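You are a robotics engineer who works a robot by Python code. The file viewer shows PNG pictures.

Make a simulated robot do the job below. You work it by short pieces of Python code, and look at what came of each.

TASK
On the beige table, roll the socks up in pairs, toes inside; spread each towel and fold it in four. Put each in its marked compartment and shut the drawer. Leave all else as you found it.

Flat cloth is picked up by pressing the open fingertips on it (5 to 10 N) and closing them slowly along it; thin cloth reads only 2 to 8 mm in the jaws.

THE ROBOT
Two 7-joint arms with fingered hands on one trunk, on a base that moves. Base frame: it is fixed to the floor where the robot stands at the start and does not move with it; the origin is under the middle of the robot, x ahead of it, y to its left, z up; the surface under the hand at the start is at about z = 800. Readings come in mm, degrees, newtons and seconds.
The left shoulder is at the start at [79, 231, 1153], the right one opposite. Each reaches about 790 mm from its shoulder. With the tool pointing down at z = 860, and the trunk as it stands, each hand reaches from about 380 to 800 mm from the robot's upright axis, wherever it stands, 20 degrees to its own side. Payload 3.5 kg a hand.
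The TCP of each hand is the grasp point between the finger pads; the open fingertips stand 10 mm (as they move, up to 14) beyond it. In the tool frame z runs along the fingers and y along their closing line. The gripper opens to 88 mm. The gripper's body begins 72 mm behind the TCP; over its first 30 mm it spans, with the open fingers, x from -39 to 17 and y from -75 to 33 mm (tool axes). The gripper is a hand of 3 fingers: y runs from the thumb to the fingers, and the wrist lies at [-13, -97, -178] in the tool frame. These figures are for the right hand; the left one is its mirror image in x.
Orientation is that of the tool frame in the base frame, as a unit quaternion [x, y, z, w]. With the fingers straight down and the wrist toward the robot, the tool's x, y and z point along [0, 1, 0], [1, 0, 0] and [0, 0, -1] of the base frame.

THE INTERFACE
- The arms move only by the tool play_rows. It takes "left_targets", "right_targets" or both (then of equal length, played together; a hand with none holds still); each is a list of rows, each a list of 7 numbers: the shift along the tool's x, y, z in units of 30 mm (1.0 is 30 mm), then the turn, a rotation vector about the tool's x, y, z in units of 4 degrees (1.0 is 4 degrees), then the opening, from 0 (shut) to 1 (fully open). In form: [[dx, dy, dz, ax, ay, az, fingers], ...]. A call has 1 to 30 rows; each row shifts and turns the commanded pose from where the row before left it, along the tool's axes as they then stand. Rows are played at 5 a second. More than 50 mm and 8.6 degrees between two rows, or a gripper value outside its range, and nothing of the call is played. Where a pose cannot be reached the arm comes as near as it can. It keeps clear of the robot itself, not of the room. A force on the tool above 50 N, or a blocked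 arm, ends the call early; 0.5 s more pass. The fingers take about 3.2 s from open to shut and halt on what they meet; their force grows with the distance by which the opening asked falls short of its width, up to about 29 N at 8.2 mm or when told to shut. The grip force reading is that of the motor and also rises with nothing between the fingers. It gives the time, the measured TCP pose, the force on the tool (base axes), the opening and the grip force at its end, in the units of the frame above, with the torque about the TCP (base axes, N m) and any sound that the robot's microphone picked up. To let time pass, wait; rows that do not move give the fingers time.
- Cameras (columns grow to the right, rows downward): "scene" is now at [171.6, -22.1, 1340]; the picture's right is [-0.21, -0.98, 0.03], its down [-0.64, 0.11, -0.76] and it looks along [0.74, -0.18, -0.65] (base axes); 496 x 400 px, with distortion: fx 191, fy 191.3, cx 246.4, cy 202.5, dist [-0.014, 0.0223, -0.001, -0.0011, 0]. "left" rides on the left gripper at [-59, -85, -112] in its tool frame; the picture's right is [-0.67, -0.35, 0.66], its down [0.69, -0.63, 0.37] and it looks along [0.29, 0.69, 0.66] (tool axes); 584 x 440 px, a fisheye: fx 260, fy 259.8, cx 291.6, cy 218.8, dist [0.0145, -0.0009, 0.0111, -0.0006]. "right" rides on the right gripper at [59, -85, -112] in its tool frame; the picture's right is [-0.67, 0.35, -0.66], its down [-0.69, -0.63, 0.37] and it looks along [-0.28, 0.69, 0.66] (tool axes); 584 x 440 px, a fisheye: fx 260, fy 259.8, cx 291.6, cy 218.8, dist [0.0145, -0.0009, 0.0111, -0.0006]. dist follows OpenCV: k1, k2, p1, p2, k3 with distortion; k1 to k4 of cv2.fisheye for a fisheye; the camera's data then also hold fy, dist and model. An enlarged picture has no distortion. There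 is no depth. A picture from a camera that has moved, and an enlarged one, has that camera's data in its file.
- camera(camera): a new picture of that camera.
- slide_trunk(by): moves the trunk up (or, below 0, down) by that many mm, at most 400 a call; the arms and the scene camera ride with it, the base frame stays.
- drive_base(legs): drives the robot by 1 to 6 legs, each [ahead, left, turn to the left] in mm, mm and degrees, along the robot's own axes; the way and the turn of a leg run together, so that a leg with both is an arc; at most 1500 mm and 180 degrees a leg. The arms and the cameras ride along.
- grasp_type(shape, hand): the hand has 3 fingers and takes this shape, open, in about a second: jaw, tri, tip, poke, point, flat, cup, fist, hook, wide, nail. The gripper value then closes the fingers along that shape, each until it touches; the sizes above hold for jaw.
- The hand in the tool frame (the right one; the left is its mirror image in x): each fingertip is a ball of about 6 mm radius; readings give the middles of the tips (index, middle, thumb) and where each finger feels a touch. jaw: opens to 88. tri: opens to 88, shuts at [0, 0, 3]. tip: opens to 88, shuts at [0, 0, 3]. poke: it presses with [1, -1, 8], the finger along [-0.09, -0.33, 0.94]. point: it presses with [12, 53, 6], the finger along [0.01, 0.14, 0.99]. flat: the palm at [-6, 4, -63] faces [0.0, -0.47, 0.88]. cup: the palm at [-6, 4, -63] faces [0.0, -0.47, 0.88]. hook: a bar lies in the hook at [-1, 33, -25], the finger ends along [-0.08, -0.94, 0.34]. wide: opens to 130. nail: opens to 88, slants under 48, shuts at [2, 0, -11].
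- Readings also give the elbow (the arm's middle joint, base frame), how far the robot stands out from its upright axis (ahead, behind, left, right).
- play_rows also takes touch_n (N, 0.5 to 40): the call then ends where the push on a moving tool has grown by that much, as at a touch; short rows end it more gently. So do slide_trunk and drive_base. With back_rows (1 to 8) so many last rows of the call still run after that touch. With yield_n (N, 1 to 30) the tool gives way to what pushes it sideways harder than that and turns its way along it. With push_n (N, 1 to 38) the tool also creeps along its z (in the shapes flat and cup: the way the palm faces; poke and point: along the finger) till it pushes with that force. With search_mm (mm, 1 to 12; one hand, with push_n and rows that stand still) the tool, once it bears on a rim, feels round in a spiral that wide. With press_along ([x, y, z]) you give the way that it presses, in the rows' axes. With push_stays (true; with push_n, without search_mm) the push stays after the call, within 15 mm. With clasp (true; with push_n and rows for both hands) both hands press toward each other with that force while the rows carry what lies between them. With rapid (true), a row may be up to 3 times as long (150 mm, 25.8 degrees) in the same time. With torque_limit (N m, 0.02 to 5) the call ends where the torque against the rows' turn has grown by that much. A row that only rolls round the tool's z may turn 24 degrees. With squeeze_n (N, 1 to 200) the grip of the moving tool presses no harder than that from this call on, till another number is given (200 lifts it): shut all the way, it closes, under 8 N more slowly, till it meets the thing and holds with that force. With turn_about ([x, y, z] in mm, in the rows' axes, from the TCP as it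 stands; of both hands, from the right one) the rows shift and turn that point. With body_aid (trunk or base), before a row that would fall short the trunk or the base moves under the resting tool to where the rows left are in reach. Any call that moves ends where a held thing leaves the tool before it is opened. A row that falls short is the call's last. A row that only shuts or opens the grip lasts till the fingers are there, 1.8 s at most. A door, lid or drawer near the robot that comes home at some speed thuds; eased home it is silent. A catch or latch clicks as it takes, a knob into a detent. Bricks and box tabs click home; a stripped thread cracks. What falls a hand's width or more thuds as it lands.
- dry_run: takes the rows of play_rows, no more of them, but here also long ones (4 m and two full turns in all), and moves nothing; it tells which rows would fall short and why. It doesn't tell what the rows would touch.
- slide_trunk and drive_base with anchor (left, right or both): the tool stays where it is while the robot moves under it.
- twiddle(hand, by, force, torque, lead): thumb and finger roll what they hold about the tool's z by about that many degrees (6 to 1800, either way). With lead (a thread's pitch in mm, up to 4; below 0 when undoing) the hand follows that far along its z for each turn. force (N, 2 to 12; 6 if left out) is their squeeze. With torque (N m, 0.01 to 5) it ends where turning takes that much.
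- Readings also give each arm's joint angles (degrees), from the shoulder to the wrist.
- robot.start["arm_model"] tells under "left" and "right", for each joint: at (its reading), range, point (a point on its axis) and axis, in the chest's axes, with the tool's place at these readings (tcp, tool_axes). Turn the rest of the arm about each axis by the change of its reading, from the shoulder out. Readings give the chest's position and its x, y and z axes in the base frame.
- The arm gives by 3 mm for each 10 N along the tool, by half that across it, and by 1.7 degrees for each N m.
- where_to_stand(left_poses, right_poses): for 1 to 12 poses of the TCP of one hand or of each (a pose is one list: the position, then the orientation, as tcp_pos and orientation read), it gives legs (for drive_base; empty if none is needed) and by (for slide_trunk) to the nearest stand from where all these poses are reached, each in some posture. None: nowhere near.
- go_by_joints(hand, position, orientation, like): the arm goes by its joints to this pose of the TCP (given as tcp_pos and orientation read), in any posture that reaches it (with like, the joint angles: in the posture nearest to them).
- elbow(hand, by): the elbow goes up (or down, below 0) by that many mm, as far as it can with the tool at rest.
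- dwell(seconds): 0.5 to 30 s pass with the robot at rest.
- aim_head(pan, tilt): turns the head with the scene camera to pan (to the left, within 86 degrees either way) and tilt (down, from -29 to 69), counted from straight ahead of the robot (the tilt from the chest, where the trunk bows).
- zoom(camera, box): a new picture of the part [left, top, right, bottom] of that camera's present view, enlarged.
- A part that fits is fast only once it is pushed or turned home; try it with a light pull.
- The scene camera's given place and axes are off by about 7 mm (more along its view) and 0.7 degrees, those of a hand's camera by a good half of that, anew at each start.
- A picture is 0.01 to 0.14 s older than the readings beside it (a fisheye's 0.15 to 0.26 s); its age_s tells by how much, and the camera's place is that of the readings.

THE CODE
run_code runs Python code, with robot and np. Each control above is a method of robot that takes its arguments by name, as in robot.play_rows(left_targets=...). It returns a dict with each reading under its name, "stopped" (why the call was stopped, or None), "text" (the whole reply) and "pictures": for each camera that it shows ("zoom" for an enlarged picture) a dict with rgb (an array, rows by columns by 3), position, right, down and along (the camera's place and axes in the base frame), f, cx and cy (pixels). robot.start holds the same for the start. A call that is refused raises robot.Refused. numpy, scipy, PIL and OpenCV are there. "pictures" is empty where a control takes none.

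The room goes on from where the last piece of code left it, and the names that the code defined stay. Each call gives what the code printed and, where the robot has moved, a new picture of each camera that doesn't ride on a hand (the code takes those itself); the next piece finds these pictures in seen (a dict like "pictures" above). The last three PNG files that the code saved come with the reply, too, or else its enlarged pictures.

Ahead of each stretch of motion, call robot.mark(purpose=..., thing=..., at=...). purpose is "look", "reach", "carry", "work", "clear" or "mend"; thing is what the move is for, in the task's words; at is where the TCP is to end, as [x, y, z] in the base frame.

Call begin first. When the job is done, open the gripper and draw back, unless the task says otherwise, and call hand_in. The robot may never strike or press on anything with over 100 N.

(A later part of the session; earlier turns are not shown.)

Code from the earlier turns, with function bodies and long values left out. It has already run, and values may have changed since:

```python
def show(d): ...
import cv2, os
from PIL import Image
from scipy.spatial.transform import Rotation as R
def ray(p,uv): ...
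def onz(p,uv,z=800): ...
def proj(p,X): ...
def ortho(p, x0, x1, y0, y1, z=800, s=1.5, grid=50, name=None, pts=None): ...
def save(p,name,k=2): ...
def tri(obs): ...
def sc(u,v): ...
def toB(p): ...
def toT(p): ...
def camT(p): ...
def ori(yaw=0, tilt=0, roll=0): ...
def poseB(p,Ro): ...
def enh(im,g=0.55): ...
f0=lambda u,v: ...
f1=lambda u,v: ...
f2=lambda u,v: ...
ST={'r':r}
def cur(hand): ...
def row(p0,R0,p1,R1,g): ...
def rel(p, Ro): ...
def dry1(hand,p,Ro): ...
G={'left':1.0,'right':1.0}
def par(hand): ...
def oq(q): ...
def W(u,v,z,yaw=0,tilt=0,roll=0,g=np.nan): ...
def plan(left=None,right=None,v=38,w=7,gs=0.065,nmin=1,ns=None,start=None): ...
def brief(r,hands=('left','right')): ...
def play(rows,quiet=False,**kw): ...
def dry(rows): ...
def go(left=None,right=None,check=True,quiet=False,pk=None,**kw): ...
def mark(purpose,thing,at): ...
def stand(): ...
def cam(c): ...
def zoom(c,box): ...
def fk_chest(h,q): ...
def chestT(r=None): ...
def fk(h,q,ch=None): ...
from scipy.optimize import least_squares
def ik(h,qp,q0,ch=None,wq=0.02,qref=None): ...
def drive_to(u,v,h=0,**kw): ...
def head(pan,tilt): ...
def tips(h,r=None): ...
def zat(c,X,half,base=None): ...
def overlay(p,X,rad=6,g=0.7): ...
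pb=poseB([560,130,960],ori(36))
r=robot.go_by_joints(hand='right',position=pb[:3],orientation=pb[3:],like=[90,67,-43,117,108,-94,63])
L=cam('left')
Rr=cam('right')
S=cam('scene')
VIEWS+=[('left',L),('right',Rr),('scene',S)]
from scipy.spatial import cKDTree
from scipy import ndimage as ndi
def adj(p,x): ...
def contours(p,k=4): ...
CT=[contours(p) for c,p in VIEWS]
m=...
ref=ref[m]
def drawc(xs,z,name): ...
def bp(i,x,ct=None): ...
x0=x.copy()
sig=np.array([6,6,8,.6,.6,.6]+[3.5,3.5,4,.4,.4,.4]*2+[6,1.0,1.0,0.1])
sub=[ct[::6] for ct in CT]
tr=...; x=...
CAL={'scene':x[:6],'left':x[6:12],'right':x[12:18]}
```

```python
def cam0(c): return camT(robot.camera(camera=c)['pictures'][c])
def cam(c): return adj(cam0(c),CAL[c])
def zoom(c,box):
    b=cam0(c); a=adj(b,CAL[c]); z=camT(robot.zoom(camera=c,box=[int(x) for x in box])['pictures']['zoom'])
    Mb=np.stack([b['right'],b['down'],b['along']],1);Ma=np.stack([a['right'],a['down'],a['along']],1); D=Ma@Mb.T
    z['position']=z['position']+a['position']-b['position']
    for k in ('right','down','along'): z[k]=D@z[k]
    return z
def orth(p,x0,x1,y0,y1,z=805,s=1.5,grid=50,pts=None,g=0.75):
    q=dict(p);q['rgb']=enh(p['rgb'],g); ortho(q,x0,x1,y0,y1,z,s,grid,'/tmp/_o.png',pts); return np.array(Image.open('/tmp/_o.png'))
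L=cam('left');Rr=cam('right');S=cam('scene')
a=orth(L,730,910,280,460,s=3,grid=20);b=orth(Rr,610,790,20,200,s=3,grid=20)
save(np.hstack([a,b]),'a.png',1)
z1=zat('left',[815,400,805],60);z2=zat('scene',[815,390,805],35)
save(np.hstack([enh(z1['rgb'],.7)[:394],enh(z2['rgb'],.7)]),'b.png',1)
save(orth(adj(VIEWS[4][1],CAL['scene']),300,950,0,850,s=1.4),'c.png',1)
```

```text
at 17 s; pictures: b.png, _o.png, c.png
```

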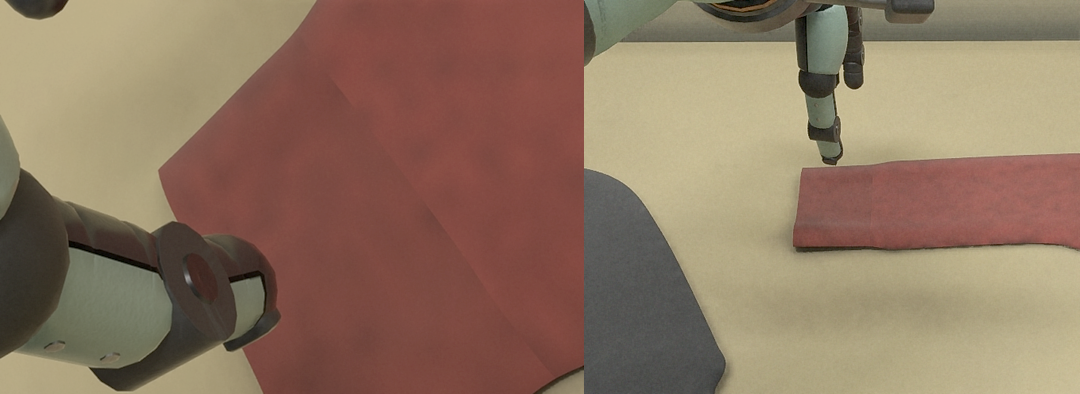

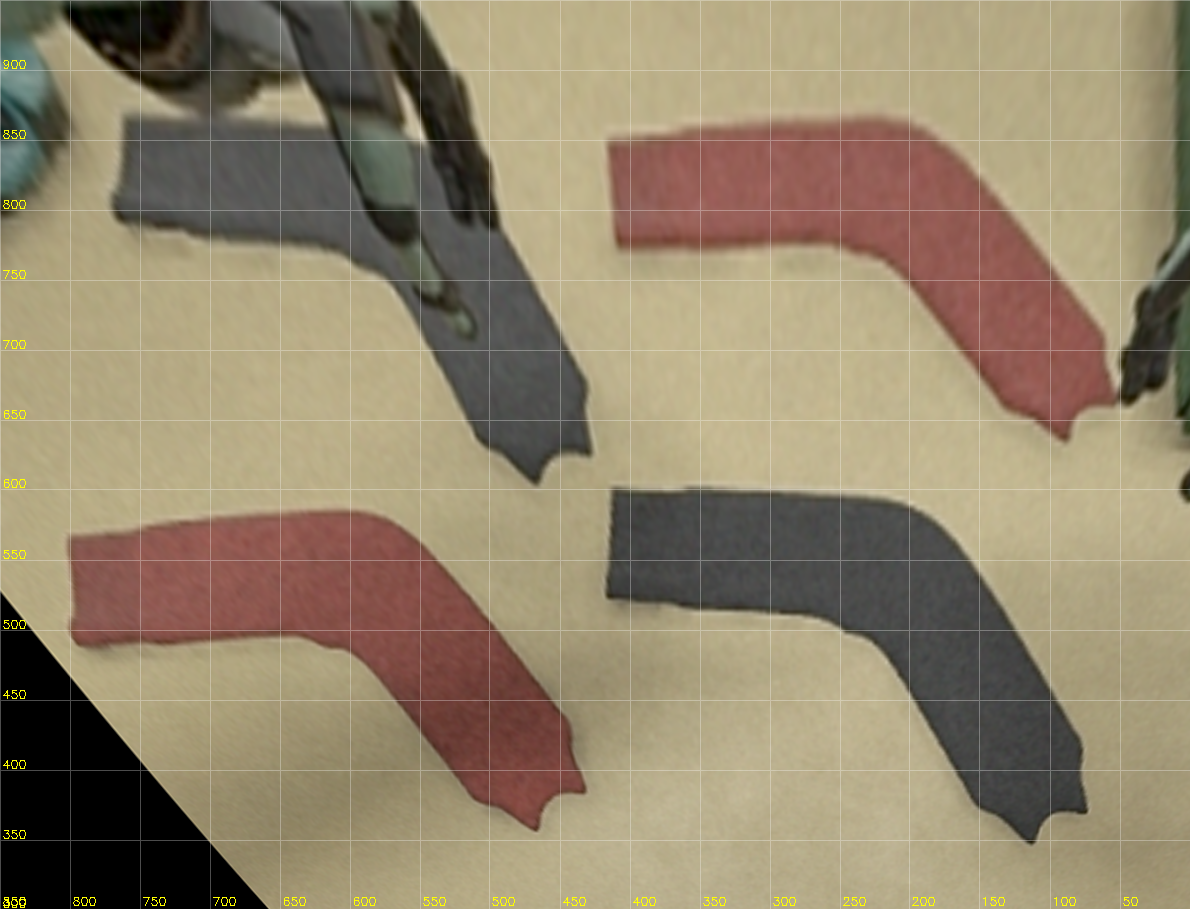

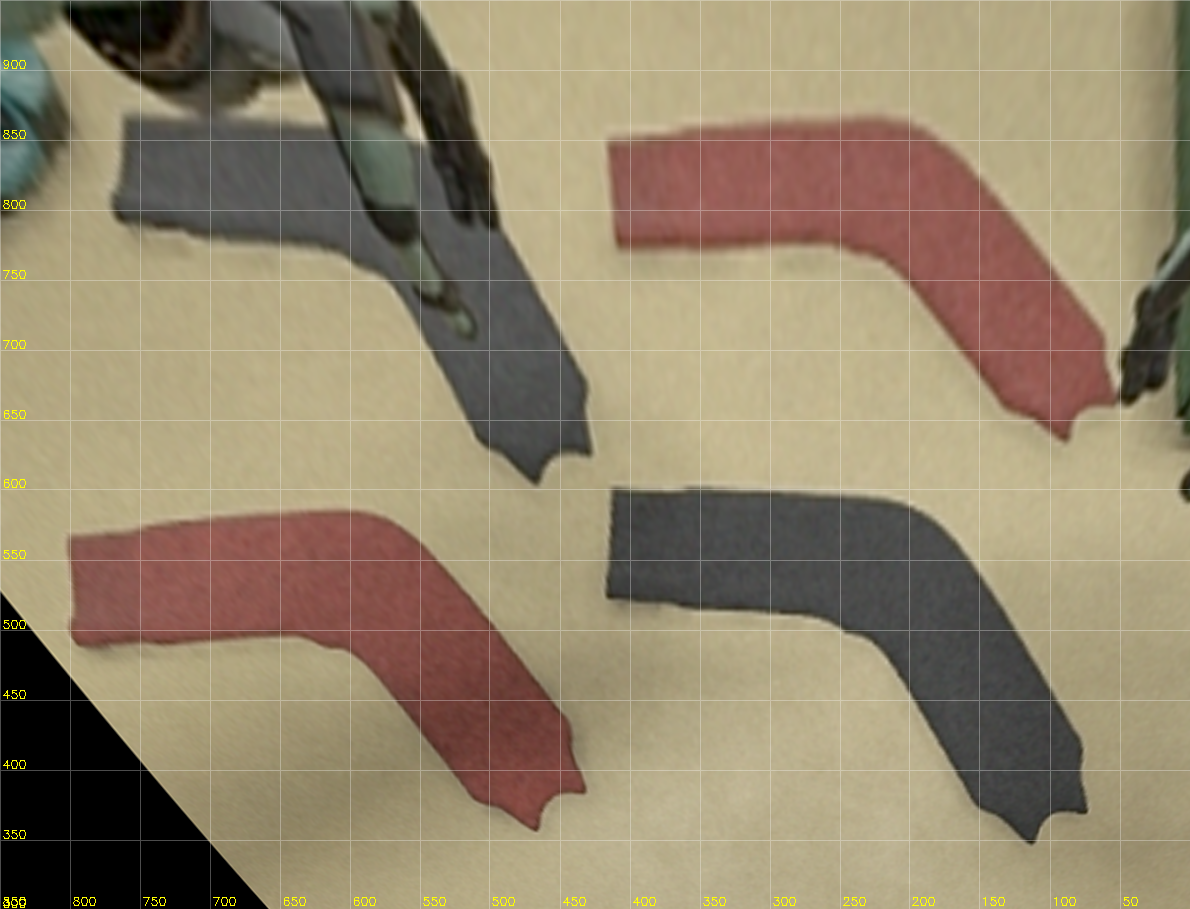

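```python
def orth(p,x0,x1,y0,y1,z=805,s=1.5,grid=50,pts=None,g=0.75):
    q=dict(p);q['rgb']=enh(p['rgb'],g); ortho(q,x0,x1,y0,y1,z,s,grid,'/tmp/_o.bmp',pts); return np.array(Image.open('/tmp/_o.bmp'))
def still(hands,n,g=None): return {h:[[0,0,0,0,0,0,G[h] if g is None else g]]*n for h in hands}
mark('reach','far red sock',[812,385,812])
go(left=[W(811,385,820,2,-2)],right=[W(687,101,820,37,-2)],v=20)
r=play(still(['left','right'],6),push_n=7)
print(r['left_fingertips'],r['right_fingertips']);print(tips('left'),tips('right'))
```

```text
t=17.9 stop=None
 left [810.7 385.2 819.7   2.   -1.9   0.1] F=[0.9 0.  1.8] w=52.1 gf=0.1 el=[450. 532. 994.]
 right [687.2 100.7 819.6  36.7  -1.9  -0.2] F=[-0.2 -1.4  1.1] w=52.4 gf=0.1 el=[ 393. -152.  939.]
  | left joints allow a turn about the tool's z of: [40.0, -40.0]
  | right joints allow a turn about the tool's z of: [100.0, -80.0]
t=19.5 stop=None
 left [810.2 385.  813.3   1.9  -1.9   0.1] F=[1.  2.1 2.4] w=52.1 gf=0.1 el=[450. 532. 991.]
 right [687.1 101.4 811.9  36.7  -1.8  -0.1] F=[0.6 0.2 3.7] w=52.6 gf=0.0 el=[ 391. -152.  935.]
  | left_mean force: [0.87, 0.8, 2.14]
  | right_mean force: [0.06, -0.93, 1.76]
  | left joints allow a turn about the tool's z of: [40.0, -40.0]
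  | right joints allow a turn about the tool's z of: [100.0, -80.0]
[[-4.5, 31.1, 4.1], [9.4, 31.4, 2.8], [0.6, -33.3, 1.7]] [[4.4, 31.6, 3.2], [-8.9, 31.9, 2.9], [-0.3, -32.7, 1.9]]
[[841.5 381.6 810.2]
 [841.3 395.5 811.6]
 [777.  384.5 810.5]] [[709.9 123.8 809.7]
 [718.1 113.3 810. ]
 [661.1  81.6 809. ]]
at 20 s; pictures: scene
```

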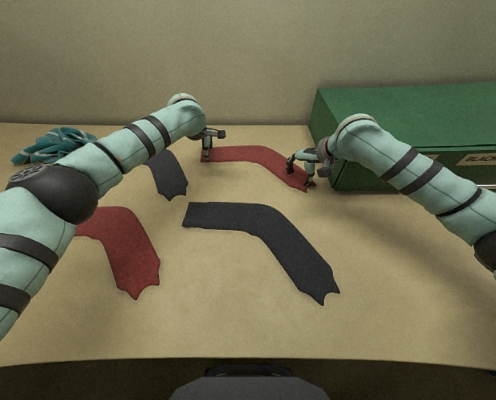

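```python
r=play(still(['left','right'],6),push_n=7)
print(r['left_fingertips'],r['right_fingertips']);print(tips('left'),tips('right'))
def hc(name='a.png',half=110,hands=('left','right')):
    ims=[]
    for h in hands:
        z=zat(h,par(h)[:3],half); ims.append(enh(z['rgb'],.75))
    save(np.hstack(ims),name,1)
hc()
```

```text
t=21.2 stop=None
 left [809.7 385.  811.3   1.9  -1.9   0.1] F=[0.6 2.  5.9] w=51.5 gf=0.1 el=[450. 530. 989.]
 right [686.3 101.6 812.3  36.7  -1.7   0.2] F=[-0.7 -0.7  7.2] w=46.0 gf=7.9 el=[ 392. -150.  934.]
  | left_mean force: [0.64, 1.69, 5.28]
  | right_mean force: [0.64, -0.27, 6.89]
  | left joints allow a turn about the tool's z of: [40.0, -40.0]
  | right joints allow a turn about the tool's z of: [100.0, -80.0]
[[-4.5, 31.1, 4.1], [9.4, 31.4, 2.8], [0.6, -33.3, 1.7]] [[4.5, 27.5, 3.6], [-8.3, 30.1, 2.9], [-0.6, -28.6, 3.9]]
[[841.1 381.5 808.2]
 [840.8 395.4 809.6]
 [776.5 384.5 808.5]] [[705.7 121.7 809.5]
 [715.4 112.9 810.3]
 [663.8  84.1 807.5]]
at 22 s; pictures: scene, a.png
```

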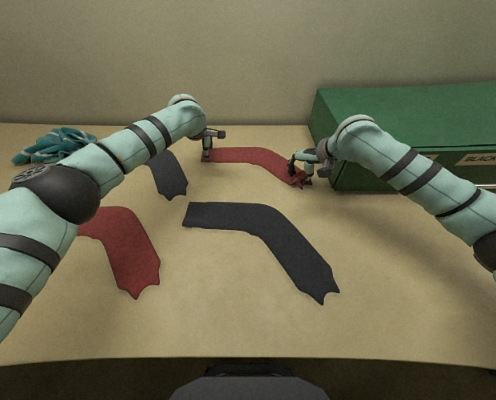

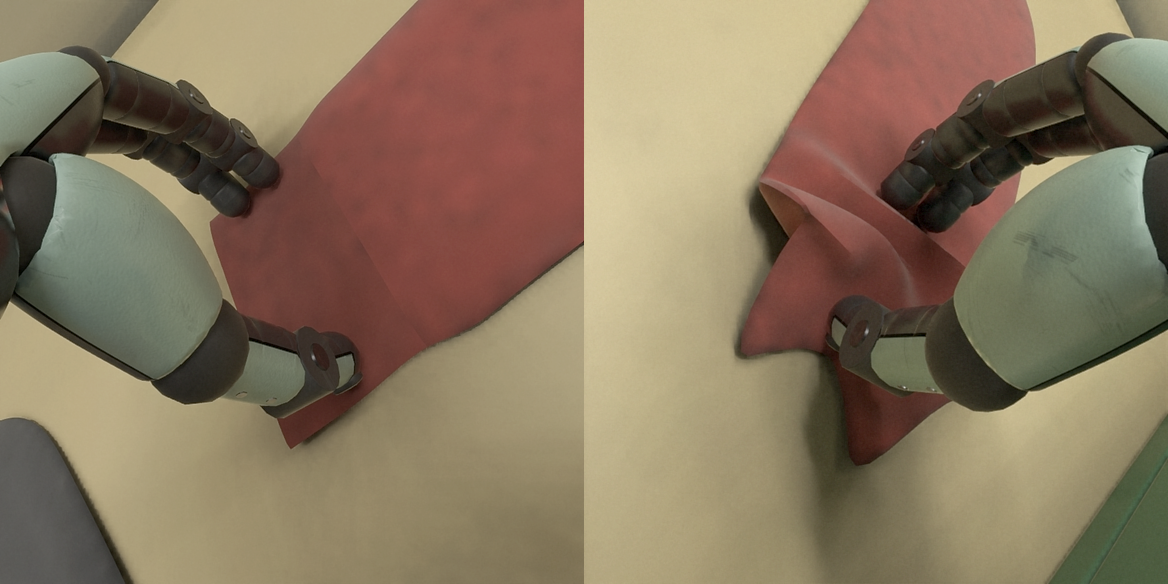

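```python
print(r['text'])
z1=zat('scene',[687,101,810],25); z2=zat('right',[680,130,810],55)
save(np.hstack([enh(z1['rgb'],.7),enh(z2['rgb'],.7)[95:489]]),'a.png',1.2)
save(orth(cam('right'),610,790,20,200,s=4,grid=20),'b.png',1)
```

```text
clock: 21.2
left_tcp_pos: [853.5, 274.5, 811.3]
left_orientation: [0.741, 0.671, 0.012, 0.012]
left_ft_force: [0.9, 1.9, 5.9]
left_mean force: [0.64, 1.69, 5.28]
left_moment: [-0.03, 0.33, -0.08]
left_width: 51.5
left_grasp_force: 0.1
left_shape: jaw
left_fingertips: [[-4.5, 31.1, 4.1], [9.4, 31.4, 2.8], [0.6, -33.3, 1.7]]
left_joint angles: [95.8, 33.8, -62.8, 48.9, 73.9, -70.9, 62.0]
left_elbow: [516.0, 466.0, 989.0]
right_tcp_pos: [693.7, 9.9, 812.3]
right_orientation: [0.507, 0.862, 0.014, 0.006]
right_ft_force: [-0.8, -0.6, 7.2]
right_mean force: [0.64, -0.27, 6.89]
right_moment: [-0.08, 0.29, -0.08]
right_width: 46.0
right_grasp_force: 7.9
right_shape: jaw
right_fingertips: [[4.5, 27.5, 3.6], [-8.3, 30.1, 2.9], [-0.6, -28.6, 3.9]]
right_joint angles: [73.5, 51.9, -41.2, 89.4, 87.6, -76.2, 30.9]
right_elbow: [369.0, -201.0, 934.0]
left joints allow a turn about the tool's z of: [40.0, -40.0]
right joints allow a turn about the tool's z of: [100.0, -80.0]
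trunk travel left (down, up): [-109.0, 346.0]
robot x, y, heading: [59.3, 242.7, -7.2]
stands out: [840.0, 240.0, 350.0, 480.0]
chest position: [126.2, 234.1, 1020.1]
chest axes: [[0.9424, -0.1225, -0.3112], [0.129, 0.9916, 0.0003], [0.3086, -0.0404, 0.9503]]
head pan, tilt: [-0.1, 32.0]
at 22 s; pictures: a.png, b.png
```

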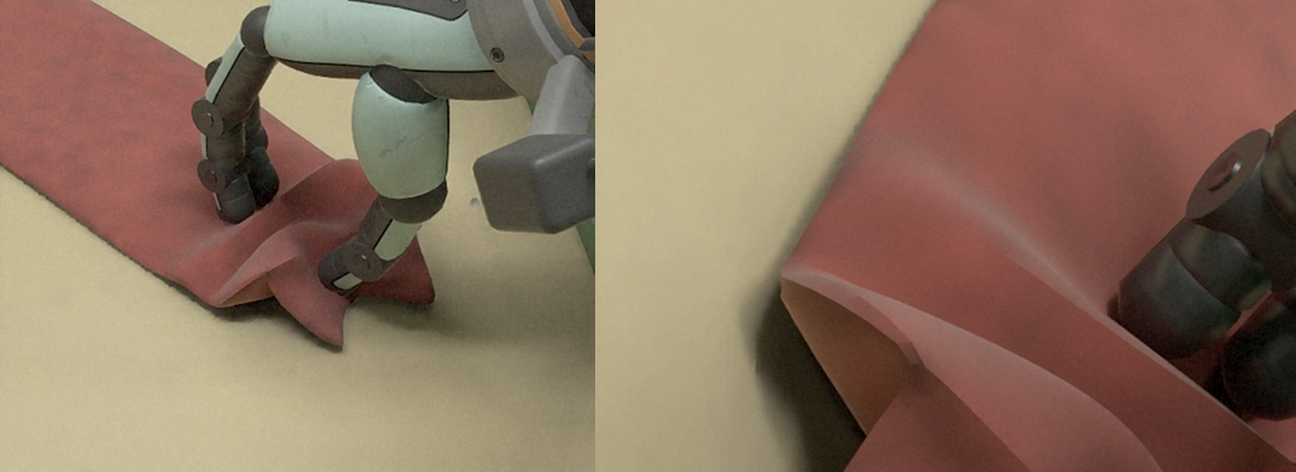

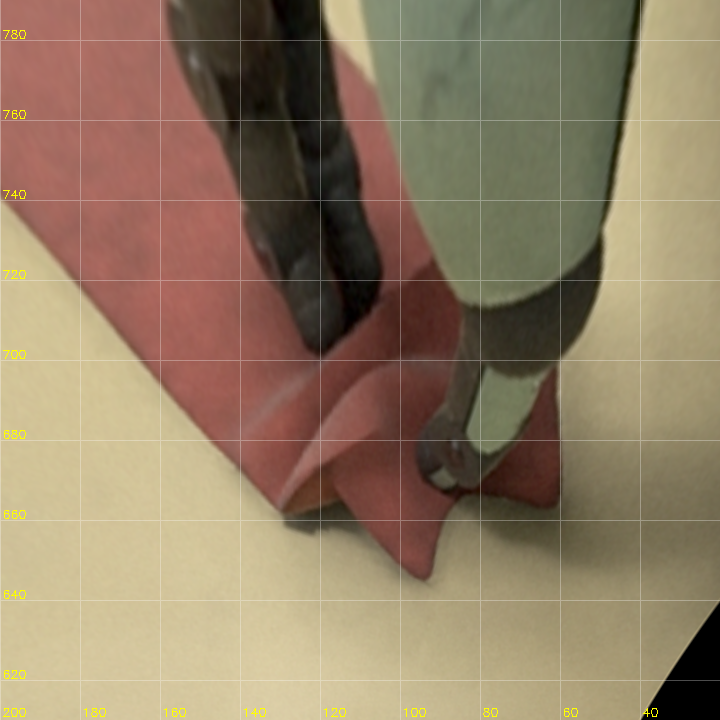

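```python
mark('reach','far red sock',[812,385,812])
n=12; gs=np.linspace(0.6,0,n+1)[1:]
rows={'left':[[0,0,0,0,0,0,float(g)] for g in gs]+[[0,0,0,0,0,0,0.]]*2,
      'right':[[0,18/n/30,0,0,0,0,float(g)] for g in gs]+[[0,0,0,0,0,0,0.]]*2}
r=play(rows,push_n=6)
print(r['left_fingertips'],r['right_fingertips']);hc()
```

```text
t=25.0 stop=None
 left [810.4 384.7 810.1   1.9  -2.3   0.1] F=[-0.7  0.5  6.8] w=6.6 gf=28.7 el=[450. 529. 988.]
 right [701.2 112.6 810.9  36.6  -2.3   0.3] F=[-0.4 -0.7  8. ] w=4.8 gf=28.9 el=[ 401. -135.  933.]
  | left_mean force: [-0.53, -0.42, 7.34]
  | right_mean force: [-0.45, -0.17, 7.78]
  | left joints allow a turn about the tool's z of: [40.0, -40.0]
  | right joints allow a turn about the tool's z of: [110.0, -70.0]
[[-5.9, 7.4, 1.5], [11.8, 10.2, 3.0], [3.8, 0.3, -1.5]] [[4.8, 8.9, 2.8], [-9.3, 5.4, 2.2], [1.6, -2.2, -0.5]]
at 25 s; pictures: scene, a.png
```

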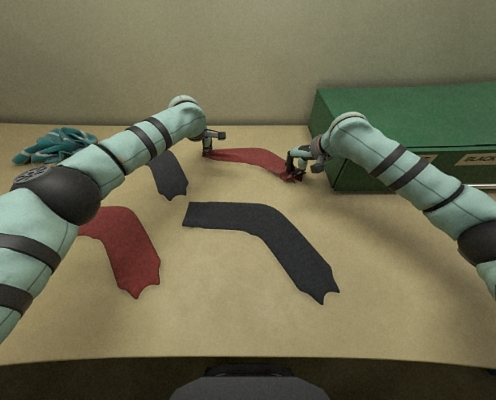

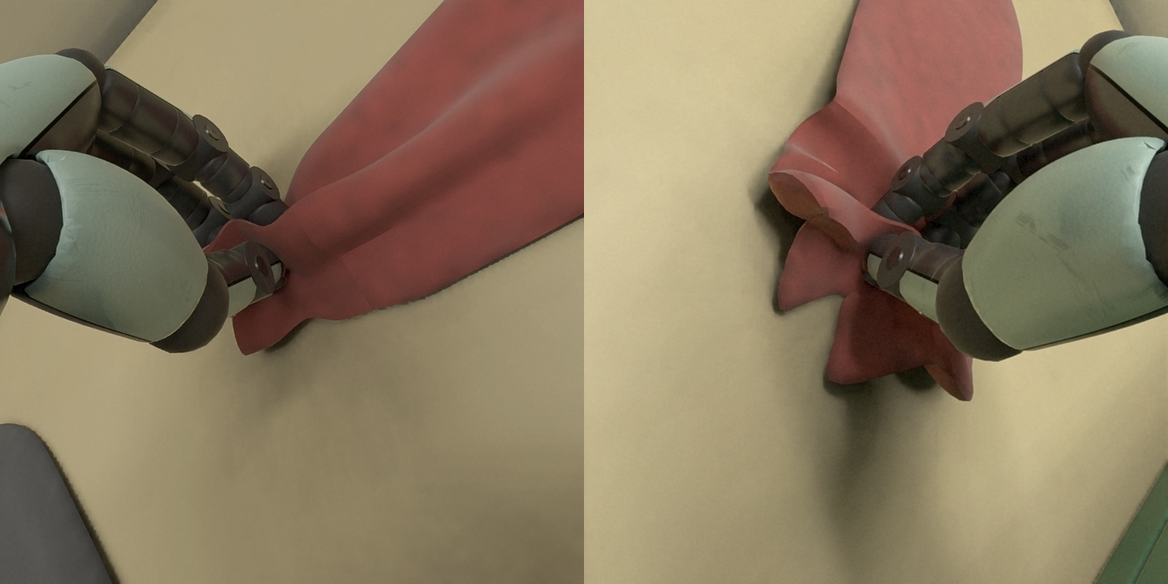

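```python
mark('carry','far red sock',[527,770,815])
go(left=[W(806,385,850,2,-2),W(730,410,965,2,-2)],right=[W(697,113,850,37,-2),W(622,138,965,37,-2)],v=[15,30])
hc(half=200)
```

```text
t=27.9 stop=None
 left [731.2 411.4 962.3   2.   -1.6   0.1] F=[-0.4  1.   1. ] w=4.6 gf=29.5 el=[ 424.  611. 1061.]
 right [622.3 138.8 962.9  37.   -1.6  -0.3] F=[0.6 0.1 0.1] w=0.0 gf=28.9 el=[ 404. -155. 1025.]
  | left joints allow a turn about the tool's z of: [80.0, -80.0]
  | right joints allow a turn about the tool's z of: [120.0, -80.0]
at 28 s; pictures: scene, a.png
```

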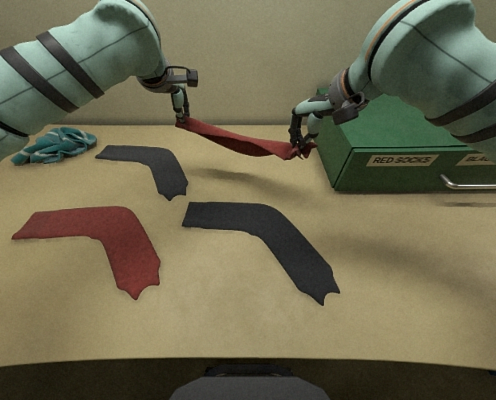

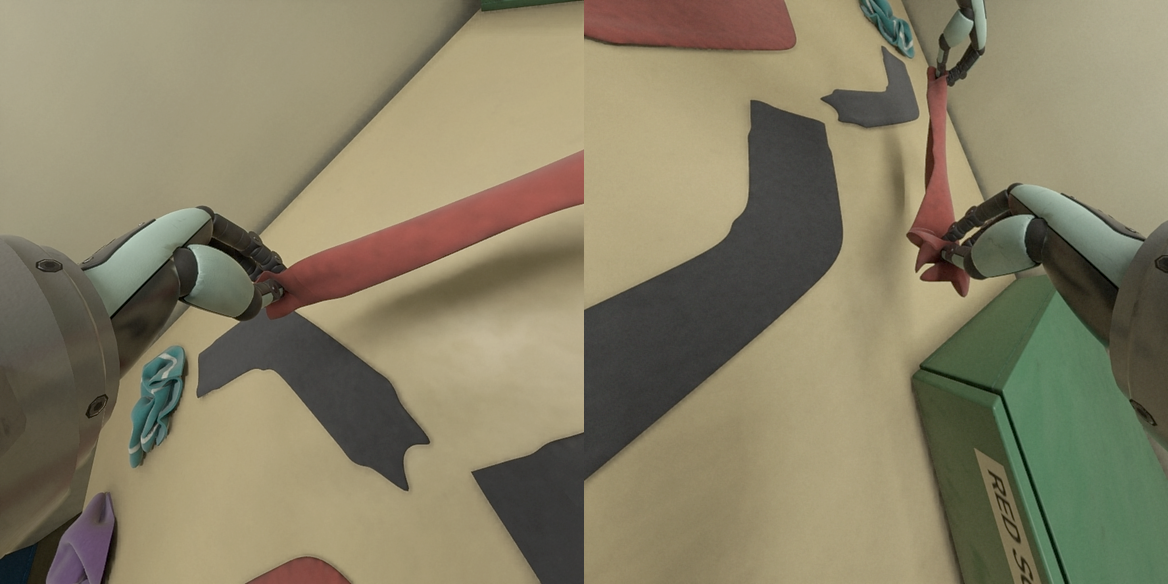

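```python
mark('carry','far red sock',[527,770,815])
drive_to(22,610,0)
z=zat('scene',(par('left')[:3]+par('right')[:3])/2,110)
save(enh(z['rgb'],.75),'a.png',1.8)
save(orth(cam('scene'),280,1050,300,1350,s=1.1),'b.png',1)
```

```text
stand [ 21.4 598.2  -0.1]
t=30.9 stop=None
 left [728.4 756.1 962.7   1.6  -1.6   0.2] F=[-0.9  1.5  0.9] w=4.6 gf=29.3 el=[ 423.  960. 1061.]
 right [617.9 485.  962.8  36.7  -1.6  -0.1] F=[ 0.1 -0.9  1.4] w=0.0 gf=29.4 el=[ 398.  193. 1025.]
at 32 s; pictures: scene, a.png, b.png
```

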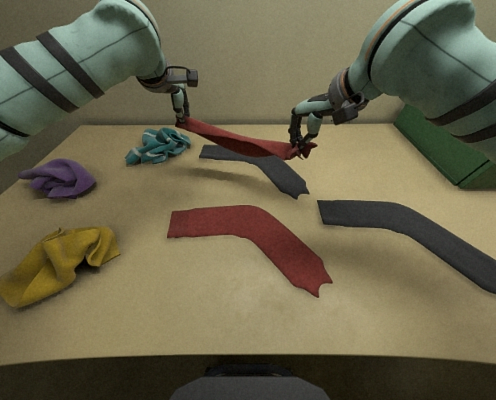

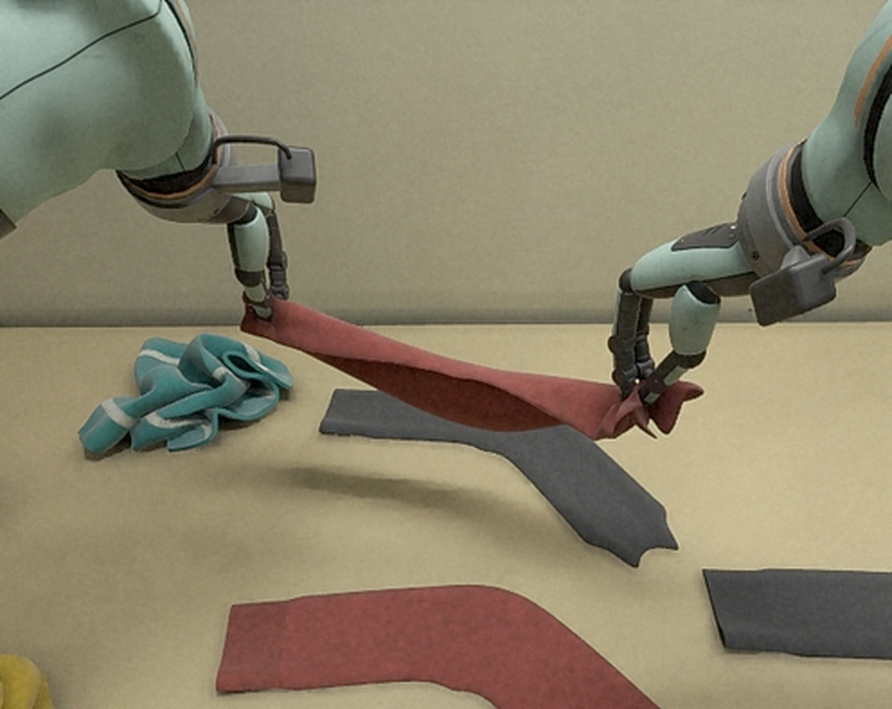

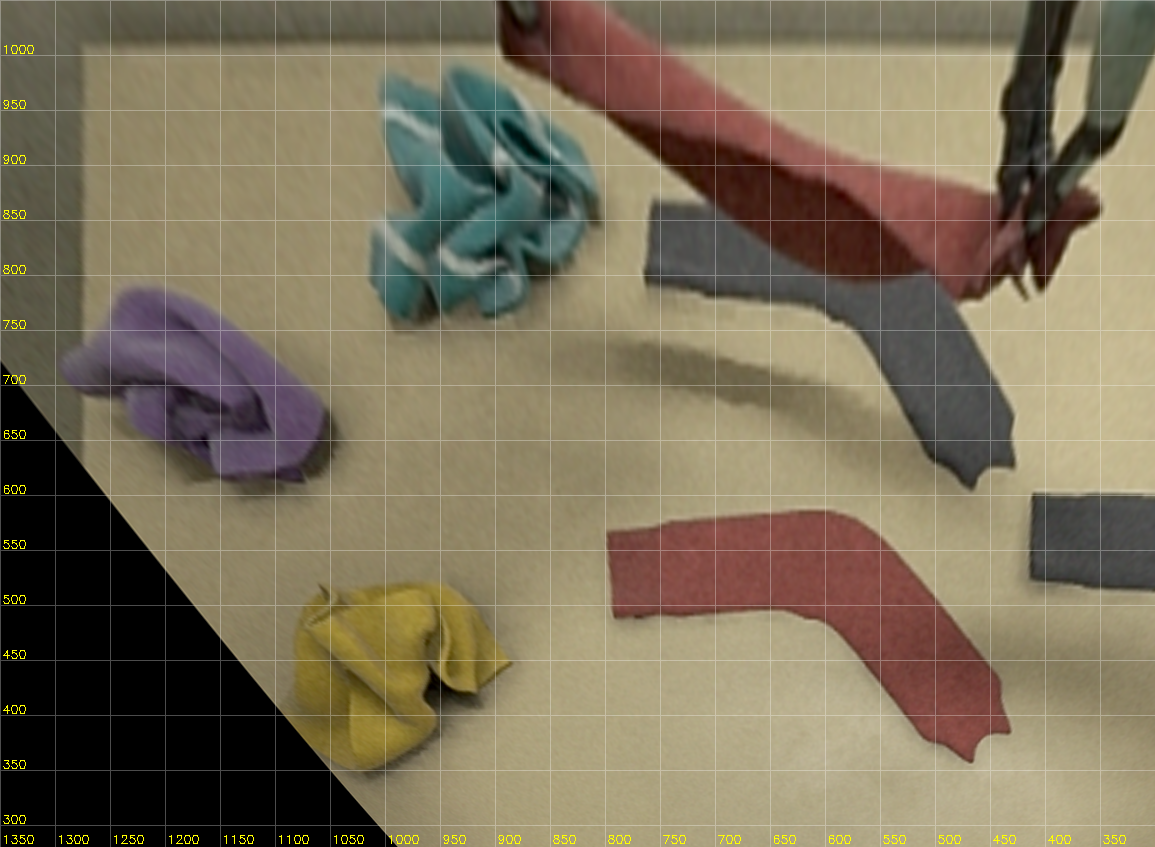

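```python
n_=np.array([0.94,-0.34]); Lp=np.array([527,770.]);Rp=np.array([426,494.])
wl=[W(*(Lp+n_*d),z,2,-2) for d,z in ((105,905),(62,862),(0,824))]
wr=[W(*(Rp+n_*d),z,37,-2) for d,z in ((105,905),(62,862),(0,824))]
go(left=wl,right=wr,v=[28,14,12])
print(ST['r']['left_joint angles'],ST['r']['right_joint angles'])
z=zat('scene',[480,620,805],110)
save(enh(z['rgb'],.75),'a.png',1.8)
```

```text
NOT PLAYED right hand would fall short: row 13, 14, 15 (row 13: joint 4 at its end (1 is at the shoulder); short by 8.0 mm and 0.0 degrees; another posture of the arm reaches the last pose; with body_aid the robot looks for a place from which the rows are in reach)
Traceback (most recent call last):
  File "code30", line 5, in <module>
    go(left=wl,right=wr,v=[28,14,12])
    ~~^^^^^^^^^^^^^^^^^^^^^^^^^^^^^^^
  File "code14", line 78, in go
    if not ok: print('NOT PLAYED',t); raise RuntimeError('unreachable')
                                      ^^^^^^^^^^^^^^^^^^^^^^^^^^^^^^^^^
RuntimeError: unreachable
at 32 s; pictures: scene
```

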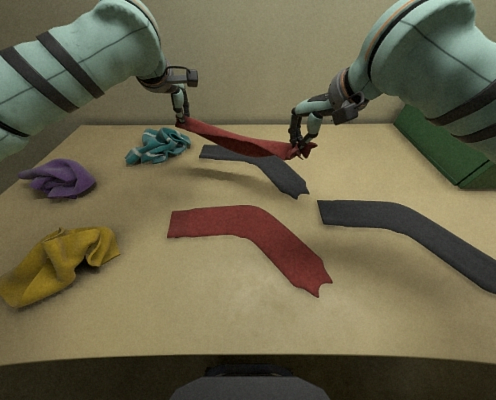

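```python
def ch_at(u,v,h=0):
    s=stand(); c,C=chestT(); Rz=R.from_euler('z',h-s[2],degrees=True).as_matrix()
    return Rz@(c-[s[0],s[1],0])+[u,v,0], Rz@C
def sweep(h,poses,ch,q0):
    out=[];q=np.array(q0,float)
    for qp in poses:
        q,e=ik(h,qp,q,ch,wq=0.03); out.append((q,e,fk(h,q,ch)[2][3]))
    return out
qR=np.array(ST['r']['right_joint angles'])
for st in ((-80,650),(-120,700),(-80,750),(-40,800),(-100,800)):
    ch=ch_at(*st); print(st)
    for (u,v,yaw) in ((385,460,37),(520,570,60),(540,640,90),(528,780,90)):
        o1=sweep('right',[W(u,v,815,yaw,t) for t in (0,-20,-35)],ch,qR);o2=sweep('right',[W(u,v,815,yaw,t) for t in (0,20,40,55,70)],ch,qR)
        print('  ',(u,v,yaw),[round(e) for q,e,_ in o1[::-1]+o2[1:]],o1[-1][0].round(),o1[-1][2][2].round(),o2[-1][0].round(),o2[-1][2][2].round())
```

```text
(-80, 650)
   (385, 460, 37) [0, 0, 0, 0, 0, 0, 0] [  8.  68.  -7. 141.  42. -33.  38.] 884.0 [ 103.   49.  -88.   87.  157. -135.   73.] 1036.0
   (520, 570, 60) [0, 0, 0, 0, 0, 0, 13] [ 48.  43. -21. 103.  94. -50. -15.] 824.0 [ 108.    2.  -78.   11.  131. -143.   25.] 999.0
   (540, 640, 90) [0, 0, 0, 0, 0, 1, 18] [ 66.  25. -18.  68. 125. -86. -40.] 846.0 [ 111.   -8.  -75.   11.  109. -127.   -6.] 1000.0
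   (528, 780, 90) [0, 0, 0, 1, 28, 50, 73] [ 74.  11. -25.  60. 113. -72. -42.] 859.0 [ 118.  -17.  -89.   11.  120. -113.   -6.] 1011.0
(-120, 700)
   (385, 460, 37) [0, 0, 0, 0, 0, 0, 0] [  9.  76.  -5. 129.  59. -19.  21.] 925.0 [ 102.   51.  -89.   77.  155. -138.   62.] 1036.0
   (520, 570, 60) [0, 0, 0, 0, 0, 1, 25] [ 49.  41. -14.  91. 107. -59. -27.] 827.0 [ 107.    7.  -75.   11.  120. -135.   13.] 1002.0
   (540, 640, 90) [0, 0, 0, 0, 0, 8, 23] [ 72.  26. -14.  50. 133. -96. -47.] 879.0 [ 109.   -2.  -76.   11.  104. -121.  -16.] 1000.0
   (528, 780, 90) [0, 0, 0, 6, 30, 49, 69] [ 78.  14. -21.  48. 121. -80. -49.] 882.0 [ 115.  -12.  -89.   11.  116. -111.  -12.] 1009.0
(-80, 750)
   (385, 460, 37) [0, 0, 0, 0, 0, 0, 0] [ 26. 114. -48. 132.  83.  31. -15.] 1109.0 [ 104.   63.  -95.   91.  151. -129.   57.] 1060.0
   (520, 570, 60) [0, 0, 0, 0, 0, 0, 0] [ 40.  46.  -6.  98. 112. -62. -28.] 821.0 [ 103.   24.  -80.   39.  140. -148.   35.] 1002.0
   (540, 640, 90) [0, 0, 0, 0, 0, 0, 0] [ 62.  34. -12.  67. 136. -98. -41.] 850.0 [ 103.   15.  -73.   44.  119. -143.   13.] 990.0
   (528, 780, 90) [0, 0, 0, 0, 0, 9, 28] [ 66.  22. -20.  70. 121. -81. -39.] 841.0 [ 113.  -11.  -79.   11.  114. -126.   -4.] 1002.0
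(-40, 800)
   (385, 460, 37) [11, 0, 0, 0, 0, 0, 0] [ 133.  141. -145.  130.  162.  -20.  -86.] 1026.0 [ 105.   74. -100.  102.  146. -123.   52.] 1077.0
   (520, 570, 60) [0, 0, 0, 0, 0, 0, 0] [ 30.  48.   4. 103. 119. -68. -30.] 815.0 [ 102.   41.  -84.   67.  145. -144.   43.] 1019.0
   (540, 640, 90) [0, 0, 0, 0, 0, 0, 0] [  53.   40.   -8.   78.  142. -100.  -38.] 837.0 [ 102.   32.  -81.   72.  131. -143.   26.] 1009.0
   (528, 780, 90) [0, 0, 0, 0, 0, 0, 0] [ 57.  29. -18.  86. 123. -83. -34.] 819.0 [ 109.    4.  -82.   41.  132. -143.   23.] 1004.0
(-100, 800)
   (385, 460, 37) [29, 0, 0, 0, 0, 0, 0] [ 136.  126. -145.  126.  162.  -10.  -81.] 1061.0 [ 103.   66.  -96.   85.  148. -130.   48.] 1058.0
   (520, 570, 60) [0, 0, 0, 0, 0, 0, 0] [ 41.  46.  -1.  89. 121. -71. -34.] 828.0 [ 100.   25.  -72.   32.  128. -148.   25.] 993.0
   (540, 640, 90) [0, 0, 0, 0, 0, 0, 0] [  66.   36.  -10.   55.  143. -107.  -44.] 873.0 [  99.   21.  -68.   46.  112. -143.    7.] 982.0
   (528, 780, 90) [0, 0, 0, 0, 0, 2, 19] [ 67.  25. -17.  65. 127. -88. -41.] 851.0 [ 110.   -7.  -75.   11.  108. -126.   -8.] 1000.0
at 32 s; pictures: none, as the robot has not moved
```

```python
wr=[W(*(Rp+n_*d),z,37,t) for d,z,t in ((105,905,0),(62,862,3),(0,824,9))]
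go(left=wl,right=wr,v=[28,14,12])
print(ST['r']['left_joint angles'],ST['r']['right_joint angles'])
z=zat('scene',[480,620,805],110)
save(enh(z['rgb'],.75),'a.png',1.8)
```

```text
t=35.8 stop=None
 left [527.6 771.4 824.    2.1  -2.1   0.1] F=[0.2 0.4 1.1] w=4.4 gf=28.8 el=[ 352. 1059. 1020.]
 right [426.6 495.5 823.5  36.8   8.9   0.1] F=[-0.9  0.6  1.6] w=0.0 gf=29.2 el=[367. 160. 980.]
  | left joints allow a turn about the tool's z of: [150.0, -30.0]
  | right joints allow a turn about the tool's z of: [60.0, -110.0]
[84.6, 72.8, -65.6, 135.5, 79.0, -100.9, 119.1] [78.1, 64.0, -53.5, 142.8, 94.4, -98.9, 87.7]
at 36 s; pictures: scene, a.png
```

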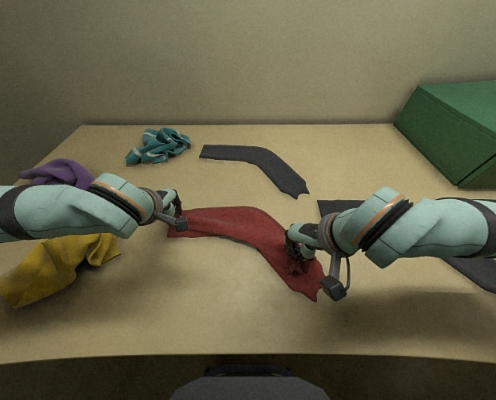

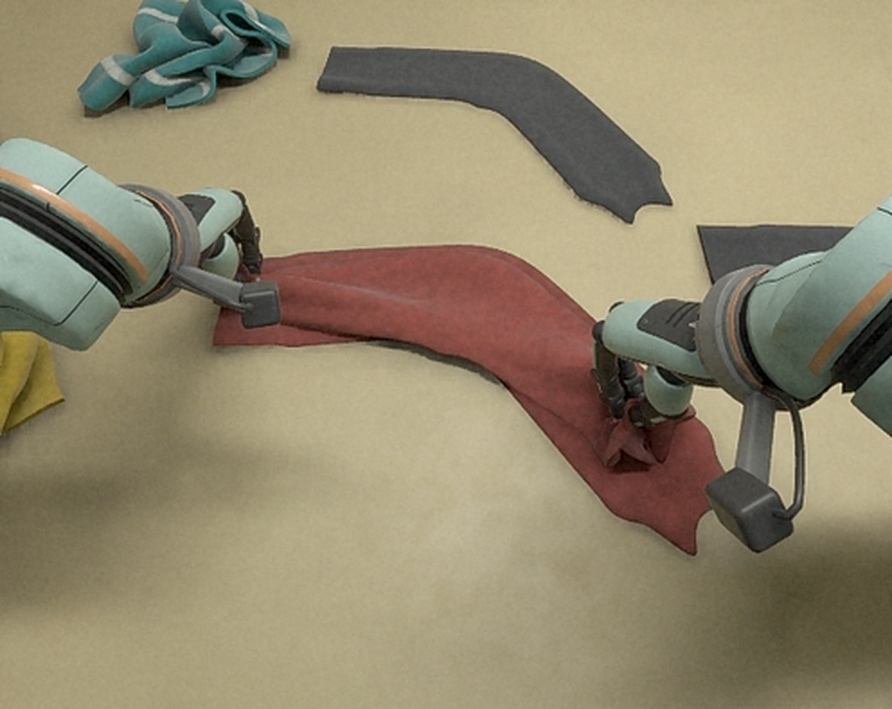

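```python
mark('clear','red socks',[560,770,900])
go(left=[W(527,771,818,2,-2,g=0),W(527,771,819,2,-2,g=0.45),W(560,775,900,2,-2,g=0.55)],
   right=[W(425,494,820,37,9,g=0),W(424,493,822,37,10,g=0.35),W(470,480,900,35,5,g=0.55)],v=[6,10,22])
z=zat('scene',[480,620,805],110)
save(enh(z['rgb'],.75),'a.png',1.8); hc('b.png',half=160)
```

```text
t=39.3 stop=None
 left [559.9 774.6 899.5   1.8  -1.9  -0.3] F=[-1.2  1.2  1.2] w=47.3 gf=0.1 el=[ 354. 1054. 1058.]
 right [470.  480.1 899.9  35.3   5.1  -0.3] F=[0.1 0.3 1.4] w=46.9 gf=0.0 el=[ 359.  147. 1029.]
  | left joints allow a turn about the tool's z of: [130.0, -90.0]
  | right joints allow a turn about the tool's z of: [120.0, -90.0]
at 39 s; pictures: scene, a.png, b.png
```

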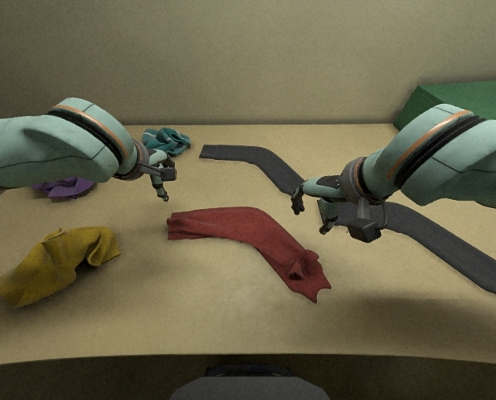

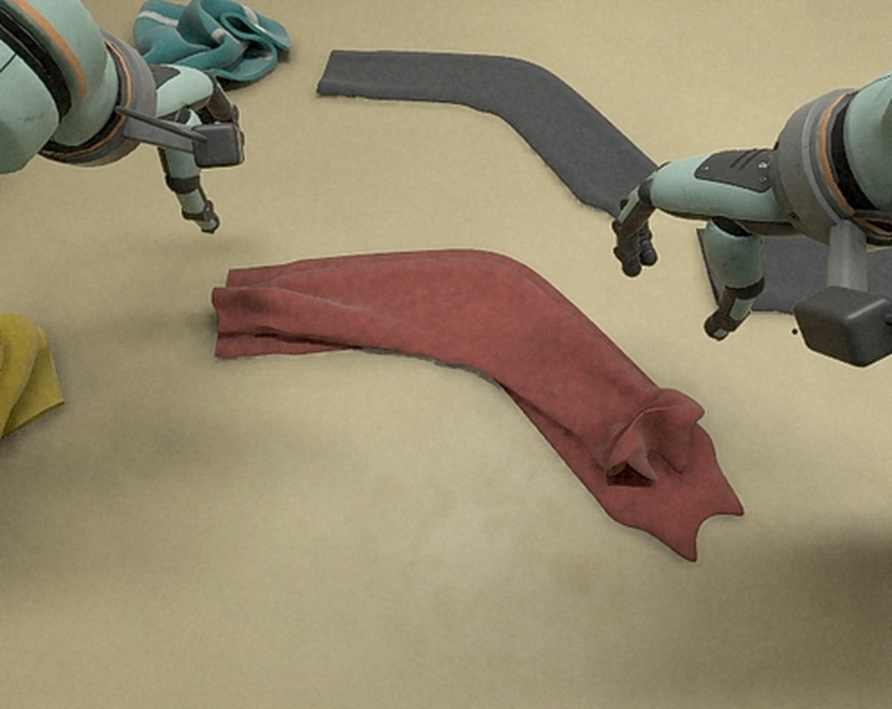

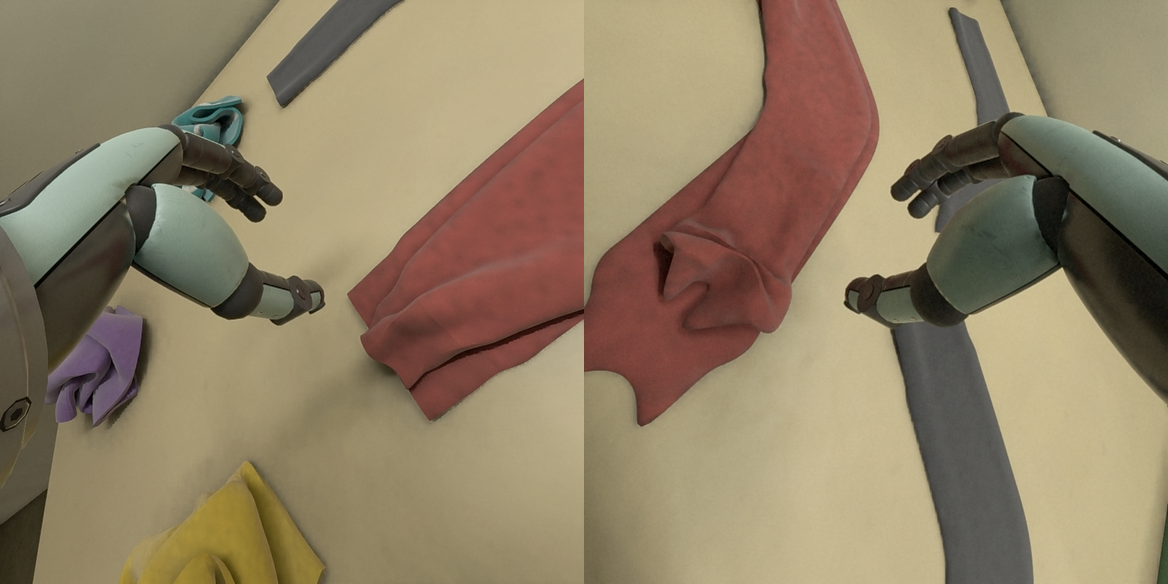

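```python
mark('reach','far black sock',[822,735,812])
go(left=[W(800,737,860,-3,-4,g=0.47),W(822,735,816.5,-3,-3,g=0.47)],right=[W(635,465,860,29,-2,g=0.47),W(650,468,816,29,-2,g=0.47)],v=[35,14])
r=play(still(['left','right'],7),push_n=6)
hc()
```

```text
t=42.8 stop=None
 left [821.8 736.7 816.8  -2.9  -3.3   0.1] F=[-0.4  1.7  1.7] w=41.1 gf=0.1 el=[448. 873. 987.]
 right [649.3 467.3 815.3  29.   -2.    0.1] F=[-0.3 -0.   2.2] w=41.4 gf=0.0 el=[381. 188. 940.]
  | left joints allow a turn about the tool's z of: [30.0, -30.0]
  | right joints allow a turn about the tool's z of: [80.0, -120.0]
t=44.5 stop=None
 left [821.8 736.1 812.1  -2.9  -3.2   0. ] F=[-0.9  1.9  4.7] w=41.4 gf=0.1 el=[449. 870. 985.]
 right [649.3 467.3 811.9  29.   -1.9   0.1] F=[-0.2  0.1  5.7] w=40.9 gf=0.1 el=[381. 189. 938.]
  | left_mean force: [-0.7, 2.04, 2.92]
  | right_mean force: [-0.08, 0.07, 3.33]
  | left joints allow a turn about the tool's z of: [30.0, -30.0]
  | right joints allow a turn about the tool's z of: [80.0, -120.0]
at 44 s; pictures: scene, a.png
```

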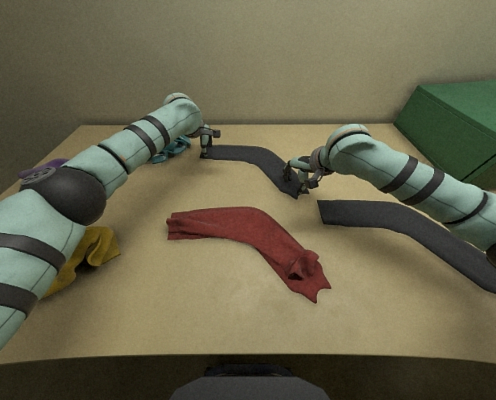

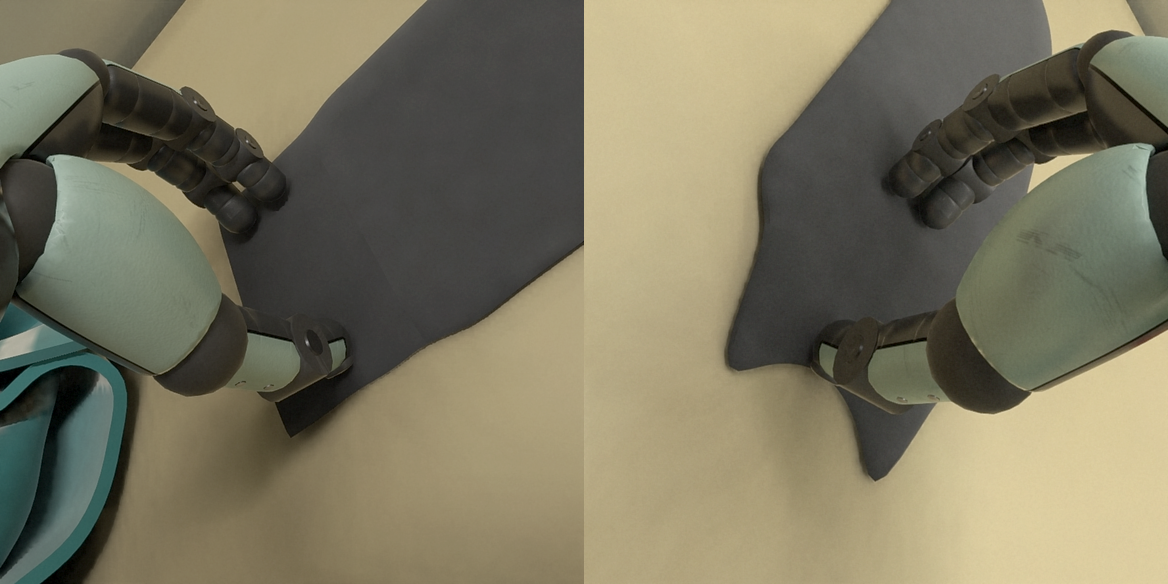

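```python
def pinch(adv,push=6,n=None):
    n=n or int(np.ceil(max(G[h] for h in adv)/0.05))
    rows={}
    for h,a in adv.items():
        gs=np.linspace(G[h],0,n+1)[1:]
        rows[h]=[[0,a/n/30,0,0,0,0,float(g)] for g in gs]+[[0,0,0,0,0,0,0.]]*2
    return play(rows,push_n=push)
r=pinch({'left':0,'right':14})
hc()
pl_,pr_=par('left'),par('right')
if r['left_width']>1 and r['right_width']>1:
    mark('carry','far black sock',[555,386,818])
    d1=np.array([-4,0,40,0,0,0,0]);d2=np.array([-100,0,145,0,0,0,0])
    go(left=[pl_+d1,pl_+d2],right=[pr_+d1,pr_+d2],v=[15,30])
```

```text
t=47.4 stop=None
 left [821.9 735.1 809.8  -2.9  -3.3   0.1] F=[-0.2  1.3  7.2] w=5.5 gf=29.0 el=[449. 869. 984.]
 right [661.8 474.4 810.4  28.9  -2.2   0.1] F=[ 0.2 -0.6  5.9] w=4.6 gf=28.9 el=[388. 200. 936.]
  | left_mean force: [-0.15, 1.7, 7.16]
  | right_mean force: [-0.53, -0.45, 6.11]
  | left joints allow a turn about the tool's z of: [30.0, -30.0]
  | right joints allow a turn about the tool's z of: [90.0, -110.0]
t=50.8 stop=None
 left [722.1 735.7 953.7  -2.9  -3.1   0.1] F=[-1.   1.3  0. ] w=2.4 gf=28.7 el=[ 426.  957. 1047.]
 right [561.2 475.2 954.2  29.   -2.    0.1] F=[ 1.1 -0.4  1. ] w=0.0 gf=29.7 el=[ 373.  162. 1035.]
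  | left joints allow a turn about the tool's z of: [90.0, -90.0]
  | right joints allow a turn about the tool's z of: [120.0, -90.0]
at 51 s; pictures: scene, a.png
```

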